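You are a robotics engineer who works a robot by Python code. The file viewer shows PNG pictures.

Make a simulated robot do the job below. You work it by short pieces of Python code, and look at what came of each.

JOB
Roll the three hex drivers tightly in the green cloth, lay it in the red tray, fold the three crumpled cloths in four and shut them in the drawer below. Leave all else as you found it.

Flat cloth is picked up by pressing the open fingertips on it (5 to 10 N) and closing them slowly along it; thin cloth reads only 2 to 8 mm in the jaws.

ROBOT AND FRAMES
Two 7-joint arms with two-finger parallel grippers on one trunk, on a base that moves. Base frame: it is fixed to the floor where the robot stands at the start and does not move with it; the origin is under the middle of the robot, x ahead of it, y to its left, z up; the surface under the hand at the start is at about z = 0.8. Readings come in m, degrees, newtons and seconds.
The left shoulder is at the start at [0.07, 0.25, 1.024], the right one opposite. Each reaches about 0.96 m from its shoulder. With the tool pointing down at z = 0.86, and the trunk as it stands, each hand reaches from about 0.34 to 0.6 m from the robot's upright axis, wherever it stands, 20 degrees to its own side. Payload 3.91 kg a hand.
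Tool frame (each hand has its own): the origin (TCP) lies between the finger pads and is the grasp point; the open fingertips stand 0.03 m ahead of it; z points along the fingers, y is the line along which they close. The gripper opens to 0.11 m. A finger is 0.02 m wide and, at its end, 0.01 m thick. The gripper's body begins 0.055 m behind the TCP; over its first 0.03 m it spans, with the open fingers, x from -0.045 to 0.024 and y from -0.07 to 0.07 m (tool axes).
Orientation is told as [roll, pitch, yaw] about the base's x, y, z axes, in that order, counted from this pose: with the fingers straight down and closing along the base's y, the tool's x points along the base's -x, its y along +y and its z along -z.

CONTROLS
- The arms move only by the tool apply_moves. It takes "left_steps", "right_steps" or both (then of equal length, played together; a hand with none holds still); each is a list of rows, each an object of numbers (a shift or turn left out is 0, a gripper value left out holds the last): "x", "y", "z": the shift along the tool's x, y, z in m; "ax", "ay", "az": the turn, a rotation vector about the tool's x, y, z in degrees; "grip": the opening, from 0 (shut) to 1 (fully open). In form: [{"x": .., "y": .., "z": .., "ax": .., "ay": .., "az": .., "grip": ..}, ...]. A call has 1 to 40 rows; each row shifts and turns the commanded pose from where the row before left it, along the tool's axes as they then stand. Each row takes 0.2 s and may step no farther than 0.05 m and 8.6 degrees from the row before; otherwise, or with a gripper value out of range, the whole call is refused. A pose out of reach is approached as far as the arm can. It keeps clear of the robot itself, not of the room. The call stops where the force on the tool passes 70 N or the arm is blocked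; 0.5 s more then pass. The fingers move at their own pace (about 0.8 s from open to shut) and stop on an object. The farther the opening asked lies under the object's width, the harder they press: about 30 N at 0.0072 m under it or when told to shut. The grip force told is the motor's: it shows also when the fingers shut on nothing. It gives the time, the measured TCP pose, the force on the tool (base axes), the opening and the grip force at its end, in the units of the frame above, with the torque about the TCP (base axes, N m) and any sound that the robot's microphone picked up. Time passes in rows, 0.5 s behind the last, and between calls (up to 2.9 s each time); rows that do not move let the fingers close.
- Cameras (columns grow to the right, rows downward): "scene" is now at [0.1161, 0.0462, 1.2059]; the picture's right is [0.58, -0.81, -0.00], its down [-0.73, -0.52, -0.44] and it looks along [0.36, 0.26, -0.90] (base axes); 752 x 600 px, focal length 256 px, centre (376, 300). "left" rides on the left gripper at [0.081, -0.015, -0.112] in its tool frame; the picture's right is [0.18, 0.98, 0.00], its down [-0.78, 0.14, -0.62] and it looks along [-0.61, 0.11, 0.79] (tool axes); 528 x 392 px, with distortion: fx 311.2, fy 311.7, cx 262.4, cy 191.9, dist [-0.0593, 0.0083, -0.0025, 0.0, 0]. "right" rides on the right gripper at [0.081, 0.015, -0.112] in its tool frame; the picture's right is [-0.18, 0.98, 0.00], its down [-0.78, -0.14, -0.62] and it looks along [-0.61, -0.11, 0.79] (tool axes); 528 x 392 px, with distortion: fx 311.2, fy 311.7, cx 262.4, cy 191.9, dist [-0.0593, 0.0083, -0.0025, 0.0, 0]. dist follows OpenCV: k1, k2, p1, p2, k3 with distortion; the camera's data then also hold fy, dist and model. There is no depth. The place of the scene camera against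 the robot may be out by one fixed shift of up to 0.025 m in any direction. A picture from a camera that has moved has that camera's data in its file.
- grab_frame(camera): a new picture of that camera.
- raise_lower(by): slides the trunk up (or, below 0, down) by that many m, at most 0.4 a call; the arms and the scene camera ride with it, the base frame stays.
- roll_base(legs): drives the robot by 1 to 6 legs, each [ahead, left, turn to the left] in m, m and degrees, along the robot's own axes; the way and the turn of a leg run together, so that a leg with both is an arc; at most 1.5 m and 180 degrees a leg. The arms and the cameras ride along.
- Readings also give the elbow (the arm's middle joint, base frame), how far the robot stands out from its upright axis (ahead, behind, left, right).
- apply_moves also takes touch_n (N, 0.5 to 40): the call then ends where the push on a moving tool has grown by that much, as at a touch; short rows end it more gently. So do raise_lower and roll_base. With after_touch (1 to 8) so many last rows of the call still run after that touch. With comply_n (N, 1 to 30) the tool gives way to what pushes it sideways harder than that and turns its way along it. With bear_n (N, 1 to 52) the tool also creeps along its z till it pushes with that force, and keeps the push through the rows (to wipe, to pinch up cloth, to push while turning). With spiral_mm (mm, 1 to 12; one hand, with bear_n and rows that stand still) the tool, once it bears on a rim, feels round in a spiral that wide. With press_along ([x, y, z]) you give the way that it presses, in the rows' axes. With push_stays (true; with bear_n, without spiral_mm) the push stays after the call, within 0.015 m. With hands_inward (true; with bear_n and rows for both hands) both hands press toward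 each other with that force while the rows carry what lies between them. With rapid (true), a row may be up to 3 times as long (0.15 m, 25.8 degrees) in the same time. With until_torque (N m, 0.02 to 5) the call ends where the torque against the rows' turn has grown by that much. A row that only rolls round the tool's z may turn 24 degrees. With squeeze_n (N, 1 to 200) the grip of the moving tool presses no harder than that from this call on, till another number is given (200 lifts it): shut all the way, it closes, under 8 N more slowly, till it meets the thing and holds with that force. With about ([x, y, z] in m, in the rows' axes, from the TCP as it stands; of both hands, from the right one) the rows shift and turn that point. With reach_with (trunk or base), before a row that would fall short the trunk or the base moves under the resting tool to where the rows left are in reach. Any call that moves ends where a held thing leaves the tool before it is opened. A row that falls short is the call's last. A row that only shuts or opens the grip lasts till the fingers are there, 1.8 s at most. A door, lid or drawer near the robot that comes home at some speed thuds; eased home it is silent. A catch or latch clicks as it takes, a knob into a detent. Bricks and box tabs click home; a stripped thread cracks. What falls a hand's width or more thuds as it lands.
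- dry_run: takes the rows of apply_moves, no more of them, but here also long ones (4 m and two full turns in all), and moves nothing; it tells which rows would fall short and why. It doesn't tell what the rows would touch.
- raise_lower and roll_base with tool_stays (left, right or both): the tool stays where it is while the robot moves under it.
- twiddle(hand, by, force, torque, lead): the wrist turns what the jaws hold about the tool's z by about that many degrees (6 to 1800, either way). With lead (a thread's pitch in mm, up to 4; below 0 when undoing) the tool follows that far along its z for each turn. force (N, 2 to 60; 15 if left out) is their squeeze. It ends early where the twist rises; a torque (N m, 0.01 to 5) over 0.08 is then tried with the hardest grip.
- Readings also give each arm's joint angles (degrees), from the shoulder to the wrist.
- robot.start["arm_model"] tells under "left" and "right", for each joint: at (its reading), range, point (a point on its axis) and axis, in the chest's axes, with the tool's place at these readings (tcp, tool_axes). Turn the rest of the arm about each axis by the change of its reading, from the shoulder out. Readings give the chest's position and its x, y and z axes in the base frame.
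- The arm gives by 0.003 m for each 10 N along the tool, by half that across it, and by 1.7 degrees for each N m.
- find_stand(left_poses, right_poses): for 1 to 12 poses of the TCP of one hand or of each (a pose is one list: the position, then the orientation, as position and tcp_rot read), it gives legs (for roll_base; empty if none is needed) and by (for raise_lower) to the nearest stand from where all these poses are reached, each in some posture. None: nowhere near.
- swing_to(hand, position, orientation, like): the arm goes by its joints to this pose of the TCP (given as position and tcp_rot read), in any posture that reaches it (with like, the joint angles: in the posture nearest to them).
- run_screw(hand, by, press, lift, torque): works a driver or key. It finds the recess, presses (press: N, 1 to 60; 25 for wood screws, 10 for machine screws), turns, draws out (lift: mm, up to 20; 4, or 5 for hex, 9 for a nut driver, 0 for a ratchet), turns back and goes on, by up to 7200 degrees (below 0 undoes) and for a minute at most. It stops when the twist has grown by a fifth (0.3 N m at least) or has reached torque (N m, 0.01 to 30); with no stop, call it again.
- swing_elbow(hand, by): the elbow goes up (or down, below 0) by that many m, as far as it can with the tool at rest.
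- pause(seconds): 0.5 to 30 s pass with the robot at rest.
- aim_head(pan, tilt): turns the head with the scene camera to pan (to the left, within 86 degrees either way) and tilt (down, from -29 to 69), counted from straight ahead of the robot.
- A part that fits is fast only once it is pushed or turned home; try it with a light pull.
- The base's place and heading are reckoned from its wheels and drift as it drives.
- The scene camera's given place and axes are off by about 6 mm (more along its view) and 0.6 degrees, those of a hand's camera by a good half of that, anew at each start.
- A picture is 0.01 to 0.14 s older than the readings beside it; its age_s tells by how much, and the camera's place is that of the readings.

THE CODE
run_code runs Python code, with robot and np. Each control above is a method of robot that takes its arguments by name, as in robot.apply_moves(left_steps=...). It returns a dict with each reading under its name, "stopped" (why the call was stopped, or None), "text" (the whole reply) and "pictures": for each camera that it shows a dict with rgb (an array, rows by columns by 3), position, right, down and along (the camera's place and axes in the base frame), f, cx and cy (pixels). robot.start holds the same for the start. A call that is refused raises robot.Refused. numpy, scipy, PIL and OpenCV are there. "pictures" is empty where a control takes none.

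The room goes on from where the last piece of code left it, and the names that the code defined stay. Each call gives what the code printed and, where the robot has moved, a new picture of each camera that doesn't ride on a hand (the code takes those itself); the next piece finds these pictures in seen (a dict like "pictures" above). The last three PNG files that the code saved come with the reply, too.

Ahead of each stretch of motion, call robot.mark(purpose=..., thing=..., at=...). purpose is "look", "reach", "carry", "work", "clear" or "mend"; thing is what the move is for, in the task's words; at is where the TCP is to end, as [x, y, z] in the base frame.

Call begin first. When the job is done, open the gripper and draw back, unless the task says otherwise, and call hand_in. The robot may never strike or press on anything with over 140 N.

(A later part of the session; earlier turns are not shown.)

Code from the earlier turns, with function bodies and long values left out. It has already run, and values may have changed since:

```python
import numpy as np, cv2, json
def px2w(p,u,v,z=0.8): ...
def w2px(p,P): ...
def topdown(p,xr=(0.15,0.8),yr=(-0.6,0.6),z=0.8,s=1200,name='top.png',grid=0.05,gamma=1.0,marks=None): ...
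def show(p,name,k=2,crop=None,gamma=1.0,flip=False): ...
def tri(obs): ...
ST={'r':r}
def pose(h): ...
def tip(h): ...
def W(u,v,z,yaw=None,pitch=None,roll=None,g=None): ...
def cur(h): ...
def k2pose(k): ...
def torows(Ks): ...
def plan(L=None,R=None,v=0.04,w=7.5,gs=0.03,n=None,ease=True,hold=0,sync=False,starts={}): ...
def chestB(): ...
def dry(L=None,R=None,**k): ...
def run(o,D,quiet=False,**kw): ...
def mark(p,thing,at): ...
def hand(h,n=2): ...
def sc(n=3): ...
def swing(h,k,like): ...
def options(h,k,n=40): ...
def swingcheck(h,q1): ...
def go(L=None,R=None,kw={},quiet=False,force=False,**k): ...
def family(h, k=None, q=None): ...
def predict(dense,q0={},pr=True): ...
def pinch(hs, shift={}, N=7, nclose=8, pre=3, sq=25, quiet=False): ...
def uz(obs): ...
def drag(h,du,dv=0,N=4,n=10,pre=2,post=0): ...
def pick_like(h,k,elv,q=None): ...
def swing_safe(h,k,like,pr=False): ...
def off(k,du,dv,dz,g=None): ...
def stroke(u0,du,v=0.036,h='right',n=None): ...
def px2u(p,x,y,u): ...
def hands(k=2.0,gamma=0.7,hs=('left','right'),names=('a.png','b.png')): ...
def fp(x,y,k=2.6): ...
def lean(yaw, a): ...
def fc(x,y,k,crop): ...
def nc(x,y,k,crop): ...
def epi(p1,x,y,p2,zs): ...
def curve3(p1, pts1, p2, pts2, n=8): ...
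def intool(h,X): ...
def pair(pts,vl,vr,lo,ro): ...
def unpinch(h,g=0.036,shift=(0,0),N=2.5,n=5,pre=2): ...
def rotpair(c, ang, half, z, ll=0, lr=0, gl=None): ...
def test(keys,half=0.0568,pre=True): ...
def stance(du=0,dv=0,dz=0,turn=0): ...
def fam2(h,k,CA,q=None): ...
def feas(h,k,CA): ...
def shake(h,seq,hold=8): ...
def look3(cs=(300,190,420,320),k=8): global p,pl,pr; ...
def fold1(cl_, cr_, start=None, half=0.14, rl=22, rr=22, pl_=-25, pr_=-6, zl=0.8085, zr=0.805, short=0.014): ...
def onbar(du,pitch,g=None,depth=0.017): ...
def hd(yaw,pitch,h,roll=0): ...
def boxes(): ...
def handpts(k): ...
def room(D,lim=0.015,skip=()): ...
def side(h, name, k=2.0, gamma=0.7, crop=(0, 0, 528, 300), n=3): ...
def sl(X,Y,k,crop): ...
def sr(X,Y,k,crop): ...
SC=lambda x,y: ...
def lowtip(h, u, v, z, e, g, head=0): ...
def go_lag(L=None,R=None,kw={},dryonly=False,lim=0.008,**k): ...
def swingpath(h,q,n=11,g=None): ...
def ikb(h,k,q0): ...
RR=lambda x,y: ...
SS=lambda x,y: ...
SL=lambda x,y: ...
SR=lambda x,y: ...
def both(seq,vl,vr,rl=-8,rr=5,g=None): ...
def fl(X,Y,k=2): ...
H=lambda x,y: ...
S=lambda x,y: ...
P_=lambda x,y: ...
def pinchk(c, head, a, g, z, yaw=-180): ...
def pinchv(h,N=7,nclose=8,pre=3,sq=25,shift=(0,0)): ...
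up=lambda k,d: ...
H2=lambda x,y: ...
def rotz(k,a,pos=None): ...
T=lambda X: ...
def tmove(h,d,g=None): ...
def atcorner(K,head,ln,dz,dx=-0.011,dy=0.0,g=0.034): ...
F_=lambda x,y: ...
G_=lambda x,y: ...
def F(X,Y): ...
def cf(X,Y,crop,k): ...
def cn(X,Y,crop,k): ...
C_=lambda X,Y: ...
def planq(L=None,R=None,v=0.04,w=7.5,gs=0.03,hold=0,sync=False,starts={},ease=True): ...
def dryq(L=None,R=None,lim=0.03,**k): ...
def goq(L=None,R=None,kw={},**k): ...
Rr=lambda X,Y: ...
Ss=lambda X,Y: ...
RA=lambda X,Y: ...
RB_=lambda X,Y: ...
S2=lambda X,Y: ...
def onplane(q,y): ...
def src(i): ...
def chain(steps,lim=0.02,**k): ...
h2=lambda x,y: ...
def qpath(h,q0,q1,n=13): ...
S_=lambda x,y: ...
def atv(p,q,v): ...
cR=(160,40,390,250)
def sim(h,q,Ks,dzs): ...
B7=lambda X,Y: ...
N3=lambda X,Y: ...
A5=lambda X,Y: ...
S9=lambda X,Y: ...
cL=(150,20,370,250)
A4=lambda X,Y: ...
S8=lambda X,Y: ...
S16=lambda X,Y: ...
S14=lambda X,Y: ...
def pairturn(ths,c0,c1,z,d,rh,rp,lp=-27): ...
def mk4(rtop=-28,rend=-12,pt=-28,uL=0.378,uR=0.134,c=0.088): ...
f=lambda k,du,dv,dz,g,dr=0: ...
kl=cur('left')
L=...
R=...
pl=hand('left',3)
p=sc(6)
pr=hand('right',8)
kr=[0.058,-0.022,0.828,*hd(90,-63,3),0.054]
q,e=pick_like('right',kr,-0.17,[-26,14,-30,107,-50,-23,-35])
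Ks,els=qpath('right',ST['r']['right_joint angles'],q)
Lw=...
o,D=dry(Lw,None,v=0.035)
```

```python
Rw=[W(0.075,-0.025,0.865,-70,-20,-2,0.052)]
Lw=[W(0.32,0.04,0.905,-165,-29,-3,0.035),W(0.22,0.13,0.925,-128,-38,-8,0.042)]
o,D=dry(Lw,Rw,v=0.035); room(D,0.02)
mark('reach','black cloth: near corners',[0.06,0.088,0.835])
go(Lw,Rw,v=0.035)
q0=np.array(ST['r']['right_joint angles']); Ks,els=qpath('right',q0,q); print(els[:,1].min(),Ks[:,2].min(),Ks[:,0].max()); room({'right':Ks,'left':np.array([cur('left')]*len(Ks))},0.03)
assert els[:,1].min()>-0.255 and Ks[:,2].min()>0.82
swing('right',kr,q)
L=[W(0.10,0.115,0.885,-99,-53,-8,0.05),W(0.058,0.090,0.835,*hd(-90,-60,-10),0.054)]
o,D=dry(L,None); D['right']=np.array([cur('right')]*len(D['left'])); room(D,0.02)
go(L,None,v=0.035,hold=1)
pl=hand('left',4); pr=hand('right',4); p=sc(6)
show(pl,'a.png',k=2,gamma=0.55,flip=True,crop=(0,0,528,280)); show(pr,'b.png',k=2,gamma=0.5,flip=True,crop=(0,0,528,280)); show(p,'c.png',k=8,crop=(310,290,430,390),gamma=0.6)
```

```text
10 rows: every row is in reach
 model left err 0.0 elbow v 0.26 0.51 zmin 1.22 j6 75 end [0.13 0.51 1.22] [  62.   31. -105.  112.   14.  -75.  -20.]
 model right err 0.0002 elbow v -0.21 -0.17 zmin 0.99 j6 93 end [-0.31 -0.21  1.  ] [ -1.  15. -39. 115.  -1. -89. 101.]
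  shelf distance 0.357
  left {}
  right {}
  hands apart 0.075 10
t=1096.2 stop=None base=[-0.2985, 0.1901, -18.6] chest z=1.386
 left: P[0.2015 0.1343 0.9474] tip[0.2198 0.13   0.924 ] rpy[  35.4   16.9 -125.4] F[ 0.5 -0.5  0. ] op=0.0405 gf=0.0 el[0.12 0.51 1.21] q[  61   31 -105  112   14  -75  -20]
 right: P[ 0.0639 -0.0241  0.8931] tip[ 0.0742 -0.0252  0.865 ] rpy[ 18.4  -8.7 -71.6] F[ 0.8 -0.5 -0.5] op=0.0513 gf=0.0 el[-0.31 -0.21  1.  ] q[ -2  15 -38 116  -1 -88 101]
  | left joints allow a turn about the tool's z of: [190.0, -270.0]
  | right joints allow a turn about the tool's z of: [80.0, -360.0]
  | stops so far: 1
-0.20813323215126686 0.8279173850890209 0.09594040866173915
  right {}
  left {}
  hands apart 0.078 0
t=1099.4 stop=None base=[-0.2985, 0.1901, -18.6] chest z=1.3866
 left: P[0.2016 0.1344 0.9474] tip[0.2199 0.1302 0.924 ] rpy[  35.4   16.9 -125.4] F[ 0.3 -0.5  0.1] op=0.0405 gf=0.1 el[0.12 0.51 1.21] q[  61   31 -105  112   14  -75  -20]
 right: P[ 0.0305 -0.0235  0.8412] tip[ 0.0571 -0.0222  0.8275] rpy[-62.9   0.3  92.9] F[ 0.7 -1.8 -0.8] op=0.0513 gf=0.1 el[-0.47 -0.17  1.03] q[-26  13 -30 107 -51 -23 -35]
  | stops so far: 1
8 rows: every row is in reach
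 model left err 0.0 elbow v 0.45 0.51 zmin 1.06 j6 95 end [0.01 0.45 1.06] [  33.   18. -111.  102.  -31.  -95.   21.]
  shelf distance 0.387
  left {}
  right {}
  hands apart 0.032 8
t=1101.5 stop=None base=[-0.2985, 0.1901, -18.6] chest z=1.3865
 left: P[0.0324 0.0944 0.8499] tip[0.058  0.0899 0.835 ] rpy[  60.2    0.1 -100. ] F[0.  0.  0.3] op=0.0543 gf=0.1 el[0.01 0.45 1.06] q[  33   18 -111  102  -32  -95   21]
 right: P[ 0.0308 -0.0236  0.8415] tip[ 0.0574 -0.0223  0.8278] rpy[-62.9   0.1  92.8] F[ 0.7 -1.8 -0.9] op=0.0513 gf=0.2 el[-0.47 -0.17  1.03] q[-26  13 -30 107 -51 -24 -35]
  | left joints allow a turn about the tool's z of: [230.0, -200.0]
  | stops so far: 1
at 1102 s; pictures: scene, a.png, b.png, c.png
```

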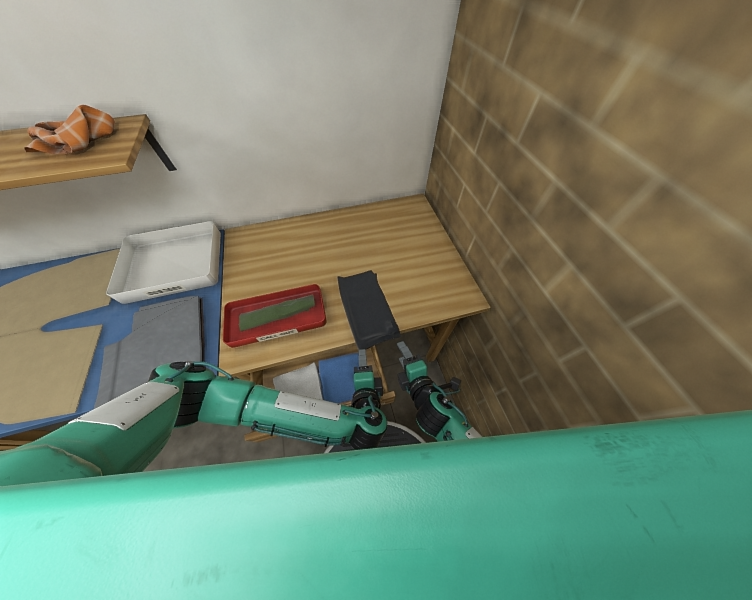

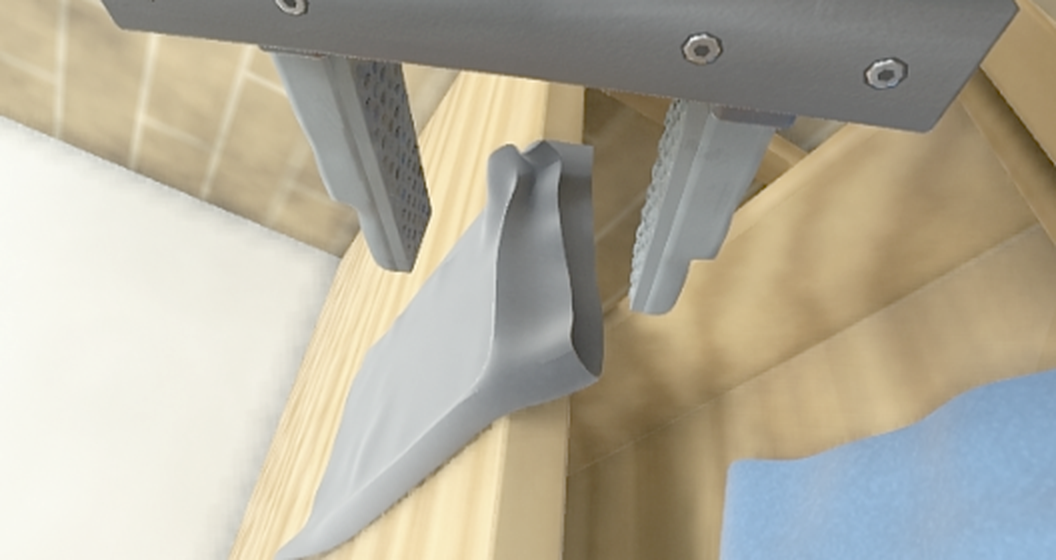

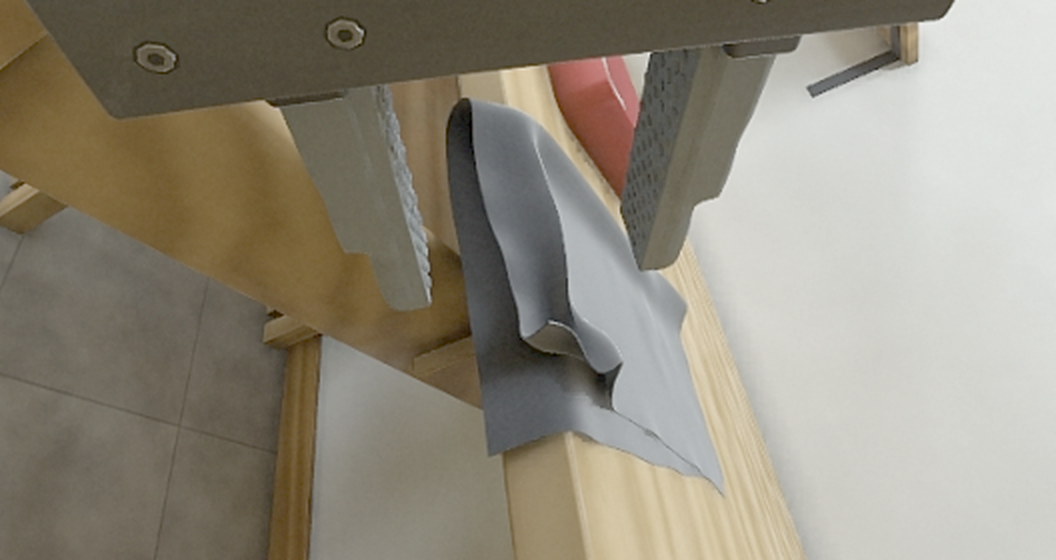

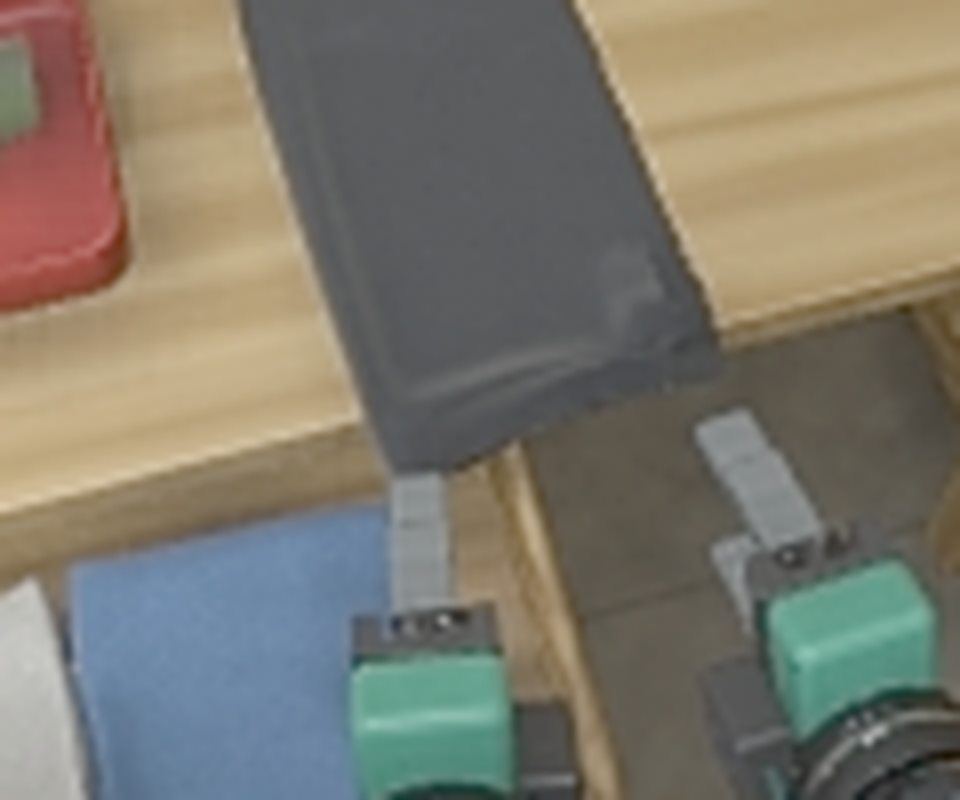

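```python
S_=lambda x,y: cn(x,y,(310,290),8)
print('low right corner',tri([(pl,*fl(594,147)),(pr,*fl(488,456))]))
print('top right corner',tri([(pl,*fl(523,152)),(pr,*fl(549,321))]), tri([(pl,*fl(545,140)),(pr,*fl(522,338))]))
print('bump',tri([(pl,*fl(505,145)),(pr,*fl(621,364))]))
print('fold corner',tri([(pl,*fl(598,377)),(pr,*fl(463,99))]))
print('lower edge'); print(curve3(pl,[fl(594,147),fl(593,220),fl(598,280),fl(604,340),fl(600,375)],pr,[fl(488,456),fl(478,370),fl(467,290),fl(453,200),fl(447,135),fl(461,99)],7).round(3))
print('upper edge'); print(curve3(pl,[fl(545,140),fl(561,160),fl(560,215),fl(569,270),fl(574,320),fl(572,345),fl(598,377)],pr,[fl(522,338),fl(517,300),fl(505,260),fl(485,210),fl(472,150),fl(470,102)],7).round(3))
print('bench top edge',px2w(pl,*fl(505,420),0.801).round(3),px2w(pr,*fl(570,432),0.801).round(3),'bottom',px2w(pl,*fl(570,400),0.773).round(3),px2w(pr,*fl(503,455),0.773).round(3))
print('far corners',px2w(pr,*fl(724,493),0.803).round(3))
topdown(p,(0.06,0.44),(-0.12,0.2),0.804,2400,'c.png',0.02,0.6)
```

```text
low right corner (array([ 0.11306087, -0.04671215,  0.77801905]), [array([-0.1, -0. ]), array([-0.2,  0. ])])
top right corner (array([ 0.10796676, -0.01283343,  0.81416546]), [array([-4.7, -1. ]), array([-6.3,  1. ])]) (array([ 0.10080128, -0.01909546,  0.80708671]), [array([-5.2, -0.9]), array([-7.3,  1. ])])
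bump (array([ 0.12320883, -0.02776715,  0.82396079]), [array([2.1, 0.6]), array([ 3.1, -0.5])])
fold corner (array([0.0903408 , 0.09413881, 0.79353047]), [array([4.7, 0.7]), array([3.4, 0. ])])
lower edge
[[ 0.113 -0.047  0.778  0.331]
 [ 0.115 -0.022  0.777  0.018]
 [ 0.117  0.001  0.775  0.018]
 [ 0.111  0.028  0.777  0.049]
 [ 0.106  0.05   0.779  0.018]
 [ 0.094  0.075  0.785  0.007]
 [ 0.104  0.083  0.78   0.008]]
upper edge
[[ 0.101 -0.019  0.807 13.685]
 [ 0.109 -0.009  0.798  0.003]
 [ 0.109  0.016  0.797  0.003]
 [ 0.108  0.037  0.793  0.087]
 [ 0.104  0.058  0.792  0.04 ]
 [ 0.105  0.075  0.791  0.044]
 [ 0.092  0.093  0.794  9.776]]
bench top edge [0.13  0.097 0.801] [ 0.13  -0.042  0.801] bottom [0.133 0.079 0.773] [ 0.133 -0.041  0.773]
far corners [ 0.377 -0.029  0.803]
at 1102 s; pictures: c.png
```

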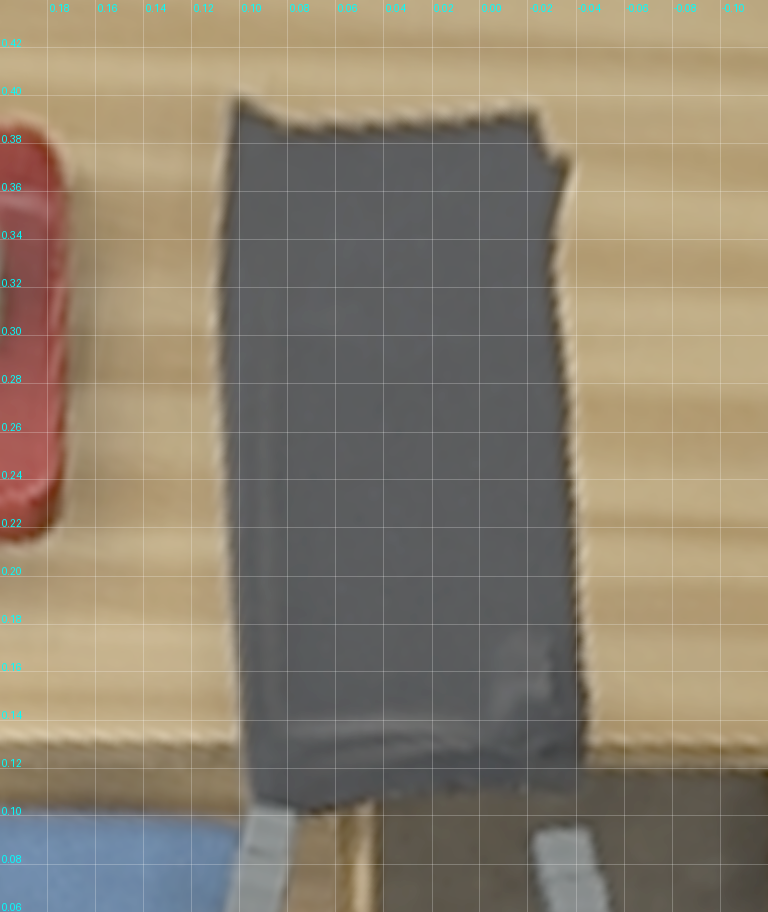

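```python
vl,vr=0.081,-0.016
L=[lowtip('left',0.068,vl+0.010,0.785,29,0.065,-11),lowtip('left',0.085,vl+0.007,0.767,27,0.078,-13),lowtip('left',0.122,vl,0.766,25,0.078,-14)]
R=[lowtip('right',0.072,vr-0.005,0.783,25,0.066,5),lowtip('right',0.095,vr-0.003,0.763,22,0.082,7),lowtip('right',0.128,vr+0.002,0.763,21,0.082,7)]
o,D=go_lag(L,R,v=0.012,gs=0.012,sync=True,dryonly=True,lim=0.025)
```

```text
13 every row is in reach
 model left err 0.0002 elbow v 0.44 0.44 zmin 1.06 j6 95 end [0.03 0.44 1.08] [  37.   18. -111.   90.  -33.  -82.   26.]
 model right err 0.0002 elbow v -0.17 -0.13 zmin 1.0 j6 24 end [-0.4  -0.14  1.  ] [-16.   7. -25.  91. -57. -10. -31.]
  shelf distance 0.498
  left {'body/drawer front': (0.0113, 5), 'body/drawer right': (0.0102, 10), 'fingers/drawer right': (0.0173, 10), 'fingers/bench': (0.0089, 10)}
  right {'body/drawer front': (0.013, 5), 'body/drawer right': (0.0213, 10), 'fingers/bench': (0.0092, 10)}
  hands apart 0.019 10
at 1102 s; pictures: scene
```

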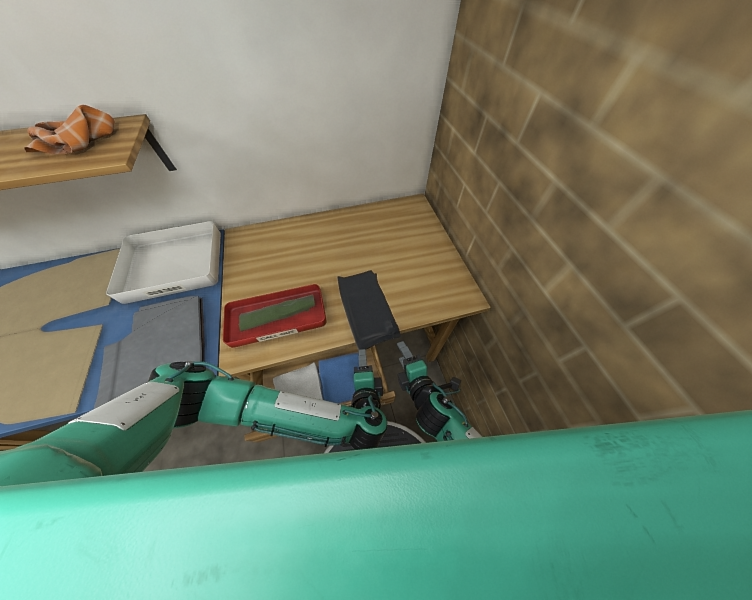

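```python
L=[lowtip('left',0.068,vl+0.010,0.787,30,0.068,-11),lowtip('left',0.085,vl+0.007,0.767,29,0.083,-13),lowtip('left',0.122,vl,0.766,27,0.083,-14)]
R=[lowtip('right',0.072,vr-0.005,0.783,26,0.066,5),lowtip('right',0.095,vr-0.003,0.763,23,0.083,7),lowtip('right',0.128,vr+0.002,0.763,22,0.083,7)]
mark('reach','black cloth: near corners',[0.14,0.08,0.803])
go_lag(L,R,v=0.012,gs=0.012,sync=True,lim=0.02)
pl=hand('left',4); pr=hand('right',4); p=sc(4)
show(pl,'a.png',k=2,gamma=0.55,flip=True,crop=(0,0,528,280)); show(pr,'b.png',k=2,gamma=0.5,flip=True,crop=(0,0,528,280)); show(p,'c.png',k=8,crop=(310,290,430,390),gamma=0.6)
```

```text
13 every row is in reach
 model left err 0.0002 elbow v 0.44 0.45 zmin 1.06 j6 95 end [0.04 0.44 1.08] [  38.   18. -111.   91.  -31.  -81.   25.]
 model right err 0.0002 elbow v -0.17 -0.15 zmin 1.0 j6 24 end [-0.39 -0.15  1.  ] [-15.   8. -28.  92. -54. -13. -32.]
  shelf distance 0.494
  left {'body/drawer front': (0.0164, 5), 'body/drawer right': (0.015, 10), 'fingers/drawer right': (0.0173, 10), 'fingers/bench': (0.0089, 10)}
  right {'body/drawer front': (0.0142, 5), 'fingers/bench': (0.0092, 10)}
  hands apart 0.018 10
t=1104.0 stop=None base=[-0.2985, 0.1901, -18.6] chest z=1.386
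 left: P[0.114  0.0828 0.8161] tip[0.1399 0.0764 0.8024] rpy[  62.9    0.1 -104. ] F[-0.1 -0.2  0.1] op=0.0834 gf=0.0 el[0.04 0.44 1.08] q[  38   18 -111   91  -31  -82   24]
 right: P[ 0.1157 -0.0151  0.8133] tip[ 0.1434 -0.0117  0.8021] rpy[-68.1   0.1  97.2] F[ 0.8 -1.9 -1. ] op=0.0831 gf=0.1 el[-0.4  -0.15  1.  ] q[-15   8 -28  93 -54 -13 -32]
  | left joints allow a turn about the tool's z of: [220.0, -200.0]
  | right joints allow a turn about the tool's z of: [210.0, -220.0]
  | stops so far: 1
at 1104 s; pictures: scene, a.png, b.png, c.png
```

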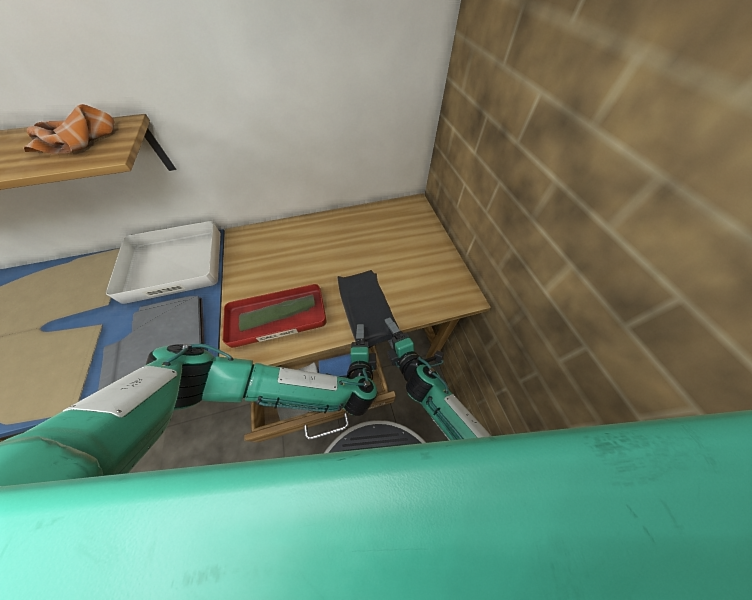

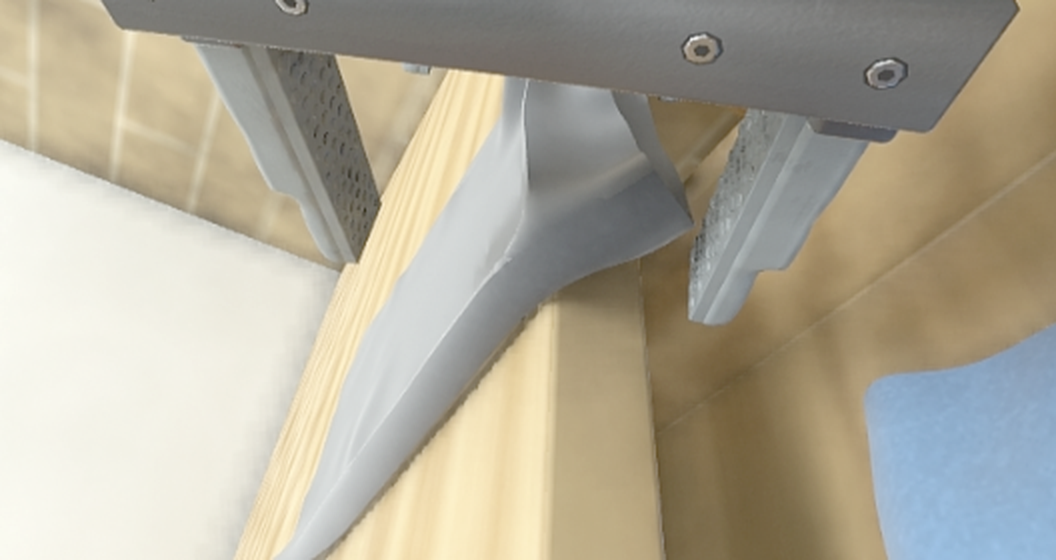

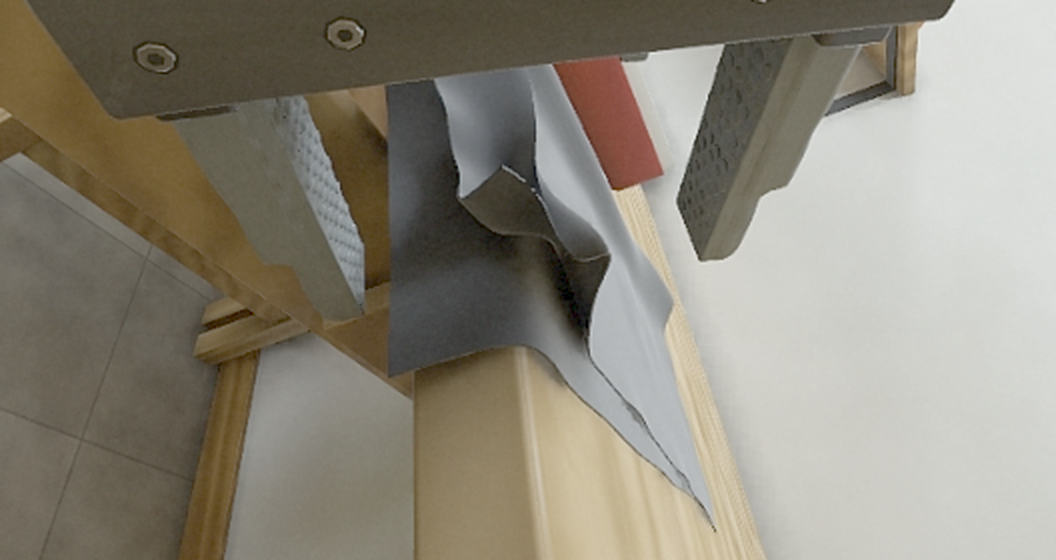

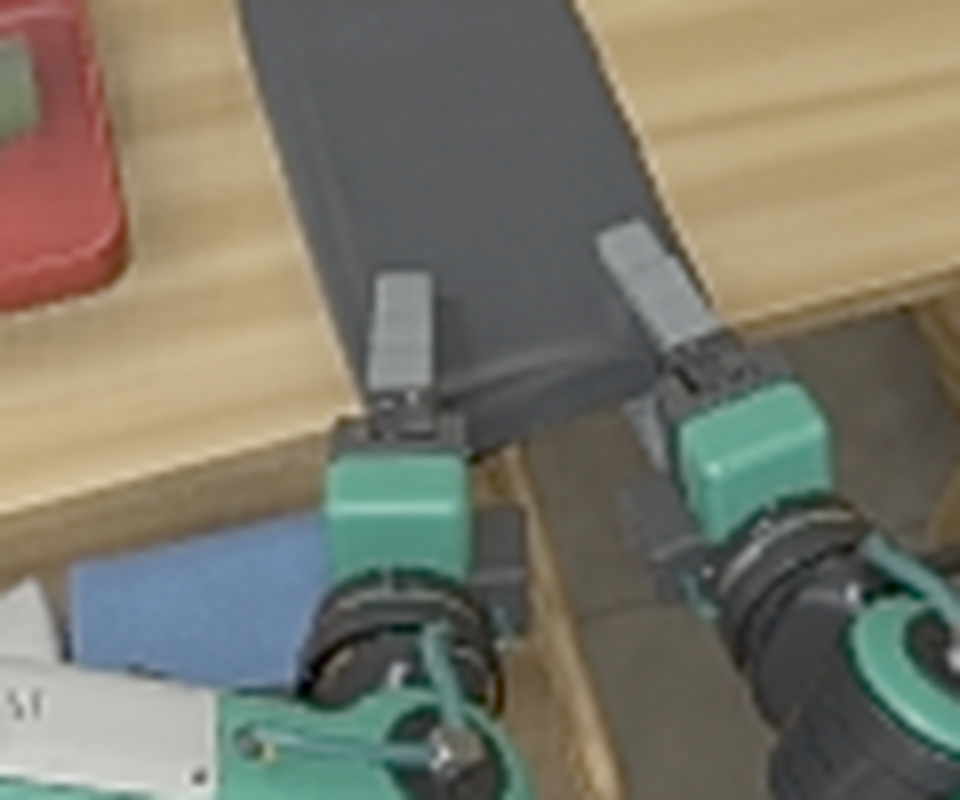

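```python
L=[lowtip('left',0.121,vl,0.774,26,0.072,-14),lowtip('left',0.118,vl,0.787,25,0.052,-13),lowtip('left',0.116,vl,0.798,24,0.036,-12)]
R=[lowtip('right',0.1265,vr+0.002,0.769,21,0.078,7),lowtip('right',0.1235,vr+0.001,0.784,20,0.058,7),lowtip('right',0.122,vr,0.799,19,0.04,6)]
go_lag(L,R,v=0.007,gs=0.009,sync=True,lim=0.015)
pl=hand('left',4); pr=hand('right',4)
show(pl,'a.png',k=4,gamma=0.55,flip=True,crop=cL); show(pr,'b.png',k=4,gamma=0.5,flip=True,crop=cR)
```

```text
10 every row is in reach
 model left err 0.0 elbow v 0.44 0.44 zmin 1.07 j6 87 end [0.03 0.44 1.07] [  37.   17. -111.   92.  -34.  -87.   25.]
 model right err 0.0002 elbow v -0.15 -0.12 zmin 1.0 j6 13 end [-0.42 -0.12  1.  ] [-20.   4. -22.  95. -60.  -8. -32.]
  shelf distance 0.492
  left {'body/drawer right': (0.0146, 0), 'fingers/bench': (0.0092, 2)}
  right {'fingers/bench': (0.0061, 3)}
  hands apart 0.017 0
t=1106.5 stop=None base=[-0.2985, 0.1901, -18.6] chest z=1.386
 left: P[0.0966 0.0856 0.8268] tip[0.1234 0.0799 0.8145] rpy[  65.8   -0.1 -101.8] F[ 0.  -0.3 -0.1] op=0.0357 gf=0.0 el[0.03 0.44 1.07] q[  36   17 -111   93  -34  -87   25]
 right: P[ 0.1008 -0.0179  0.8273] tip[ 0.129  -0.0148  0.8176] rpy[-71.1  -0.4  96.1] F[ 1.1 -1.6 -0.5] op=0.0396 gf=0.1 el[-0.42 -0.11  1.  ] q[-20   4 -21  95 -60  -7 -32]
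  | left joints allow a turn about the tool's z of: [220.0, -190.0]
  | right joints allow a turn about the tool's z of: [250.0, -180.0]
  | stops so far: 1
at 1107 s; pictures: scene, a.png, b.png
```

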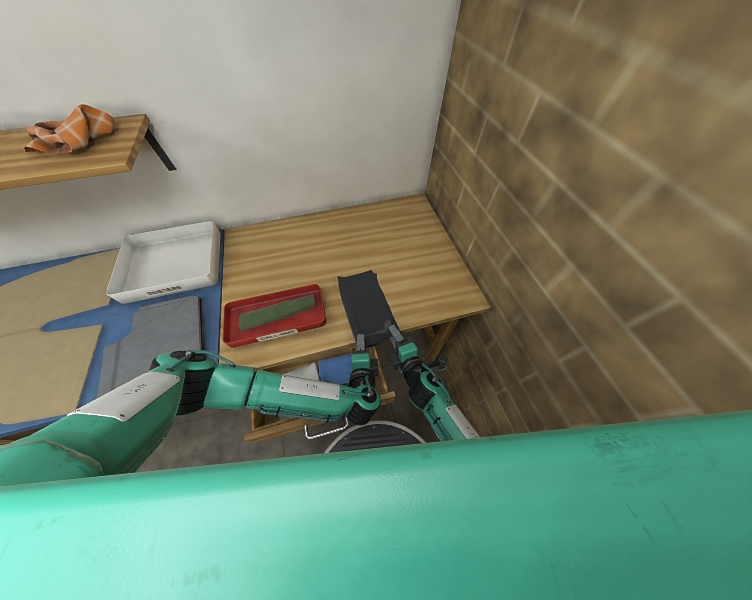

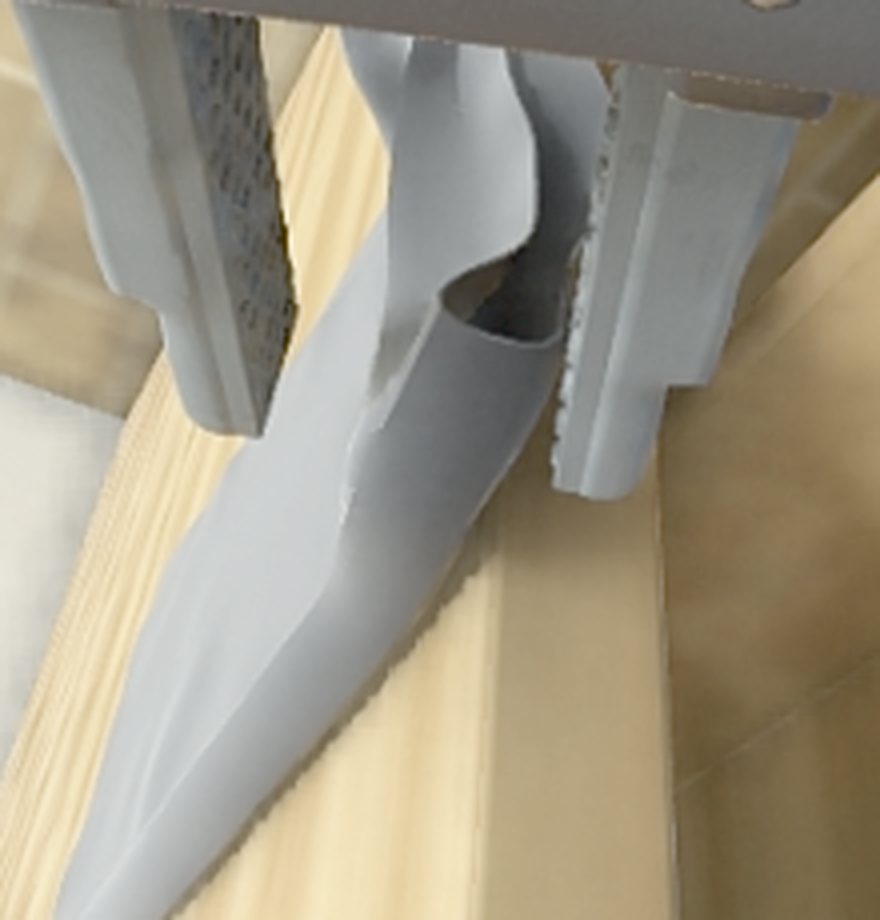

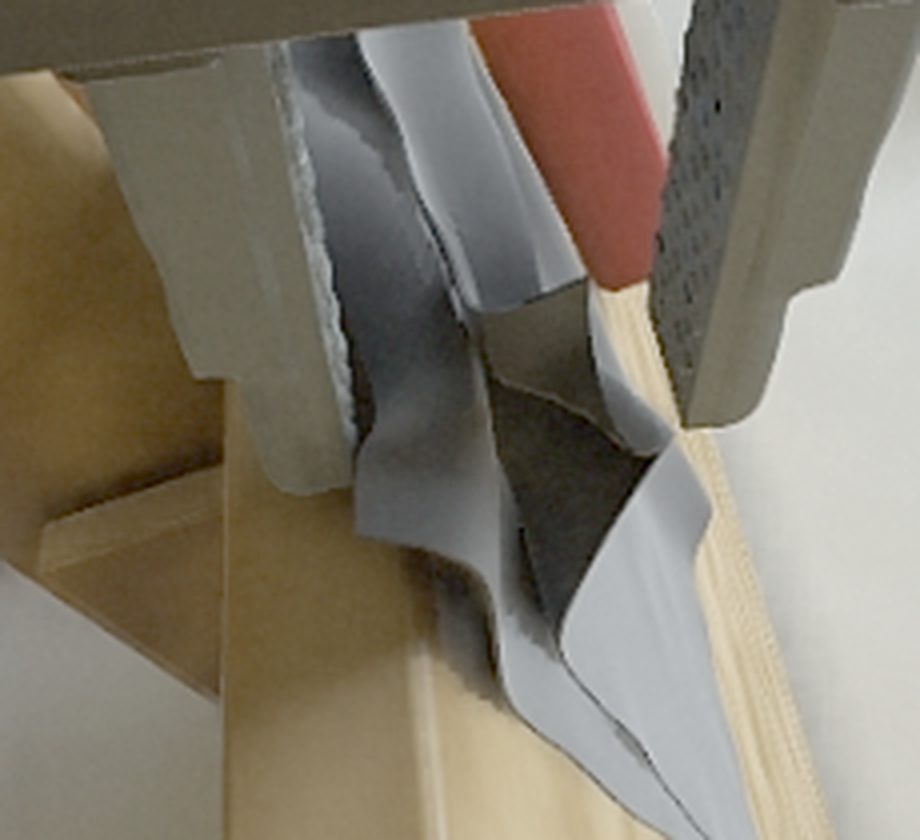

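```python
for q,vs in [((357,535),(-0.04,-0.045,-0.05)),((357,460),(-0.025,-0.03,-0.035)),((372,425),(-0.02,-0.025,-0.03)),((345,330),(-0.005,-0.012,-0.02)),((585,280),(-0.01,-0.015,-0.02)),((470,312),(-0.01,-0.015,-0.02)),((440,555),(-0.045,)),((495,600),(-0.045,)),((505,690),(-0.043,)),((670,440),(-0.028,))]:
    print(q,[(atv(pr,cf(*q,cR,4),v).round(3).tolist(),intool('right',atv(pr,cf(*q,cR,4),v)).round(3).tolist()) for v in vs])
P,R_=pose('right')
for x in (-0.01,0.01):
    for z in (0.03,0.02,0.01): print(x,z,((np.array([cR[2],cR[3]])-w2px(pr,P+R_@np.array([x,0.0198,z]))-0.5)*4).round(),((np.array([cR[2],cR[3]])-w2px(pr,P+R_@np.array([x,-0.0198,z]))-0.5)*4).round())
p=sc(8); show(p,'c.png',k=12,crop=(340,305,420,370),gamma=0.5); pr=hand('right',10); show(pr,'b.png',k=8,gamma=0.45,flip=True,crop=(230,80,340,220))
```

```text
(357, 535) [([0.106, -0.04, 0.803], [0.023, 0.022, -0.02]), ([0.098, -0.045, 0.807], [0.027, 0.021, -0.029]), ([0.09, -0.05, 0.81], [0.031, 0.021, -0.037])]
(357, 460) [([0.114, -0.025, 0.801], [0.009, 0.021, -0.01]), ([0.107, -0.03, 0.804], [0.013, 0.021, -0.018]), ([0.1, -0.035, 0.806], [0.017, 0.02, -0.026])]
(372, 425) [([0.115, -0.02, 0.803], [0.004, 0.019, -0.009]), ([0.108, -0.025, 0.805], [0.008, 0.019, -0.016]), ([0.102, -0.03, 0.808], [0.012, 0.018, -0.024])]
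(345, 330) [([0.114, -0.005, 0.801], [-0.011, 0.021, -0.008]), ([0.106, -0.012, 0.804], [-0.005, 0.02, -0.017]), ([0.097, -0.02, 0.808], [0.002, 0.02, -0.027])]
(585, 280) [([0.114, -0.01, 0.833], [-0.006, -0.01, -0.018]), ([0.108, -0.015, 0.833], [-0.002, -0.008, -0.024]), ([0.103, -0.02, 0.834], [0.002, -0.007, -0.031])]
(470, 312) [([0.113, -0.01, 0.818], [-0.007, 0.005, -0.015]), ([0.107, -0.015, 0.819], [-0.002, 0.005, -0.021]), ([0.101, -0.02, 0.821], [0.002, 0.006, -0.028])]
(440, 555) [([0.106, -0.045, 0.812], [0.028, 0.013, -0.022])]
(495, 600) [([0.119, -0.045, 0.814], [0.029, 0.008, -0.011])]
(505, 690) [([0.146, -0.043, 0.805], [0.03, 0.007, 0.017])]
(670, 440) [([0.126, -0.028, 0.836], [0.013, -0.016, -0.01])]
-0.01 0.03 [358. 370.] [645. 326.]
-0.01 0.02 [351. 329.] [652. 284.]
-0.01 0.01 [343. 283.] [660. 238.]
0.01 0.03 [375. 506.] [683. 455.]
0.01 0.02 [368. 469.] [693. 416.]
0.01 0.01 [360. 427.] [703. 373.]
at 1107 s; pictures: c.png, b.png
```

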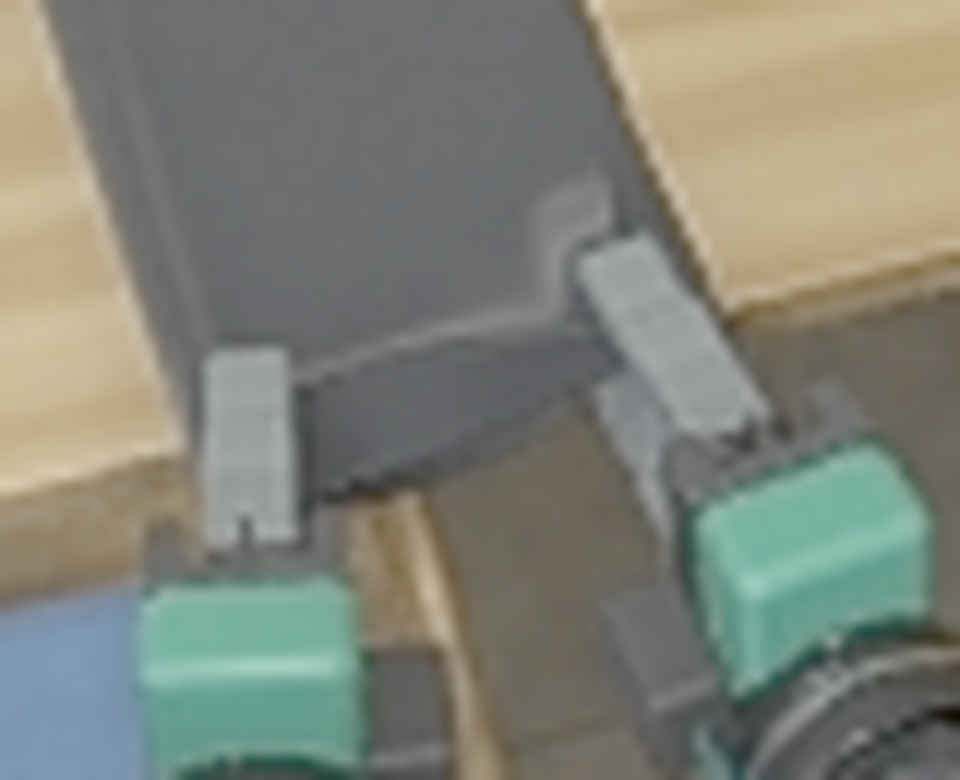

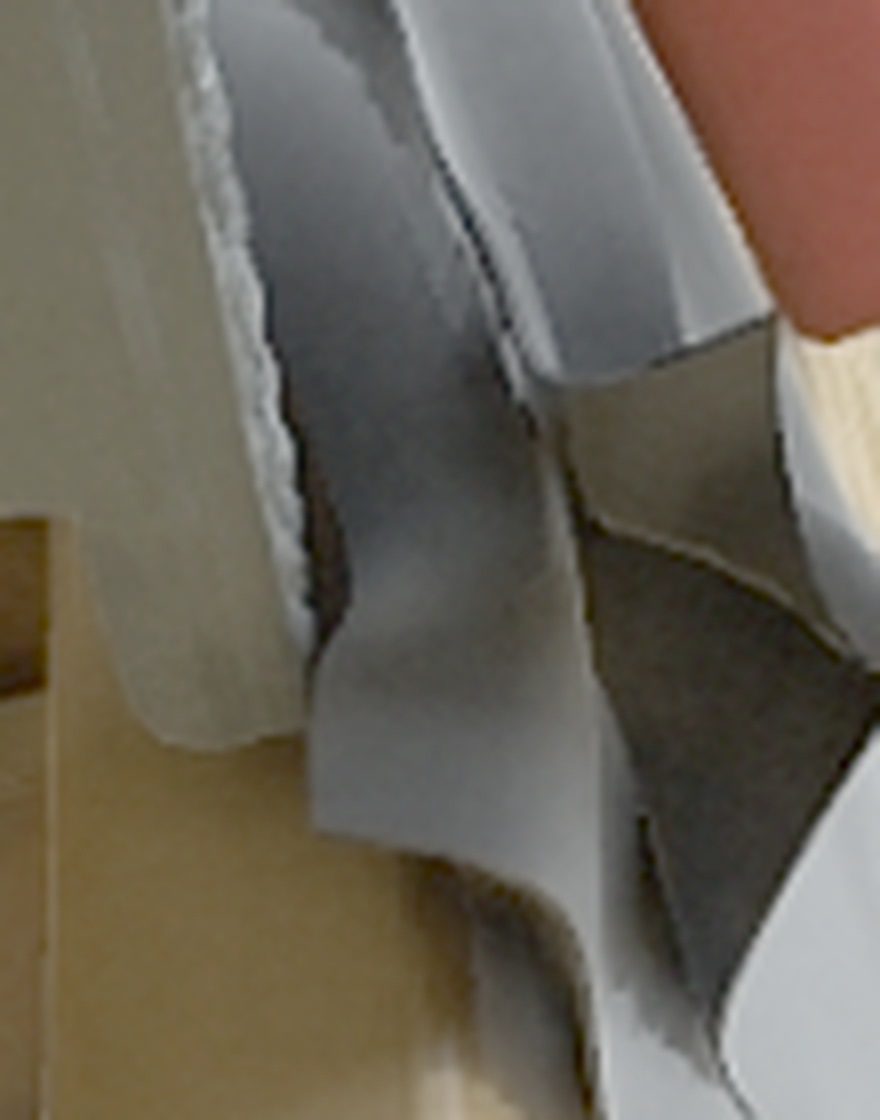

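```python
L=[lowtip('left',0.1155,vl,0.803,24,0.024,-12),lowtip('left',0.115,vl,0.807,24,0.011,-12),lowtip('left',0.115,vl,0.809,24,0.0,-12)]
R=[lowtip('right',0.1205,vr,0.807,19,0.028,6),lowtip('right',0.119,vr-0.002,0.812,19,0.012,6),lowtip('right',0.119,vr-0.003,0.813,19,0.0,6)]
mark('reach','black cloth: near corners',[0.115,0.081,0.809])
go_lag(L,R,v=0.007,gs=0.008,sync=True,lim=0.015,kw=dict(squeeze_n=200))
pl=hand('left',4); pr=hand('right',4); p=sc(6)
show(pl,'a.png',k=4,gamma=0.55,flip=True,crop=cL); show(pr,'b.png',k=4,gamma=0.5,flip=True,crop=cR); topdown(p,(0.06,0.44),(-0.12,0.2),0.804,2400,'c.png',0.02,0.6)
```

```text
10 every row is in reach
 model left err 0.0 elbow v 0.44 0.44 zmin 1.07 j6 87 end [0.02 0.44 1.07] [  36.   17. -112.   92.  -35.  -87.   26.]
 model right err 0.0001 elbow v -0.12 -0.11 zmin 1.0 j6 8 end [-0.43 -0.11  1.01] [-22.   3. -20.  95. -62.  -5. -32.]
  shelf distance 0.504
  left {'fingers/bench': (0.0128, 0)}
  right {'fingers/bench': (0.0074, 0)}
  hands apart 0.023 1
t=1108.9 stop=None base=[-0.2985, 0.1901, -18.6] chest z=1.386
 left: P[0.088  0.0868 0.8214] tip[0.1148 0.081  0.8093] rpy[  66.3   -0.3 -102.2] F[ 0.5 -0.2  0.2] op=0.0102 gf=26.8 el[0.02 0.44 1.07] q[  35   17 -112   92  -36  -87   26]
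 right: P[ 0.0909 -0.0222  0.823 ] tip[ 0.1191 -0.0192  0.8132] rpy[-70.9   0.1  96.1] F[ 0.9 -1.7 -0.8] op=0.0018 gf=29.7 el[-0.43 -0.11  1.01] q[-22   3 -20  95 -62  -5 -32]
  | left joints allow a turn about the tool's z of: [220.0, -170.0]
  | right joints allow a turn about the tool's z of: [270.0, -180.0]
  | stops so far: 1
at 1109 s; pictures: scene, a.png, b.png, c.png
```

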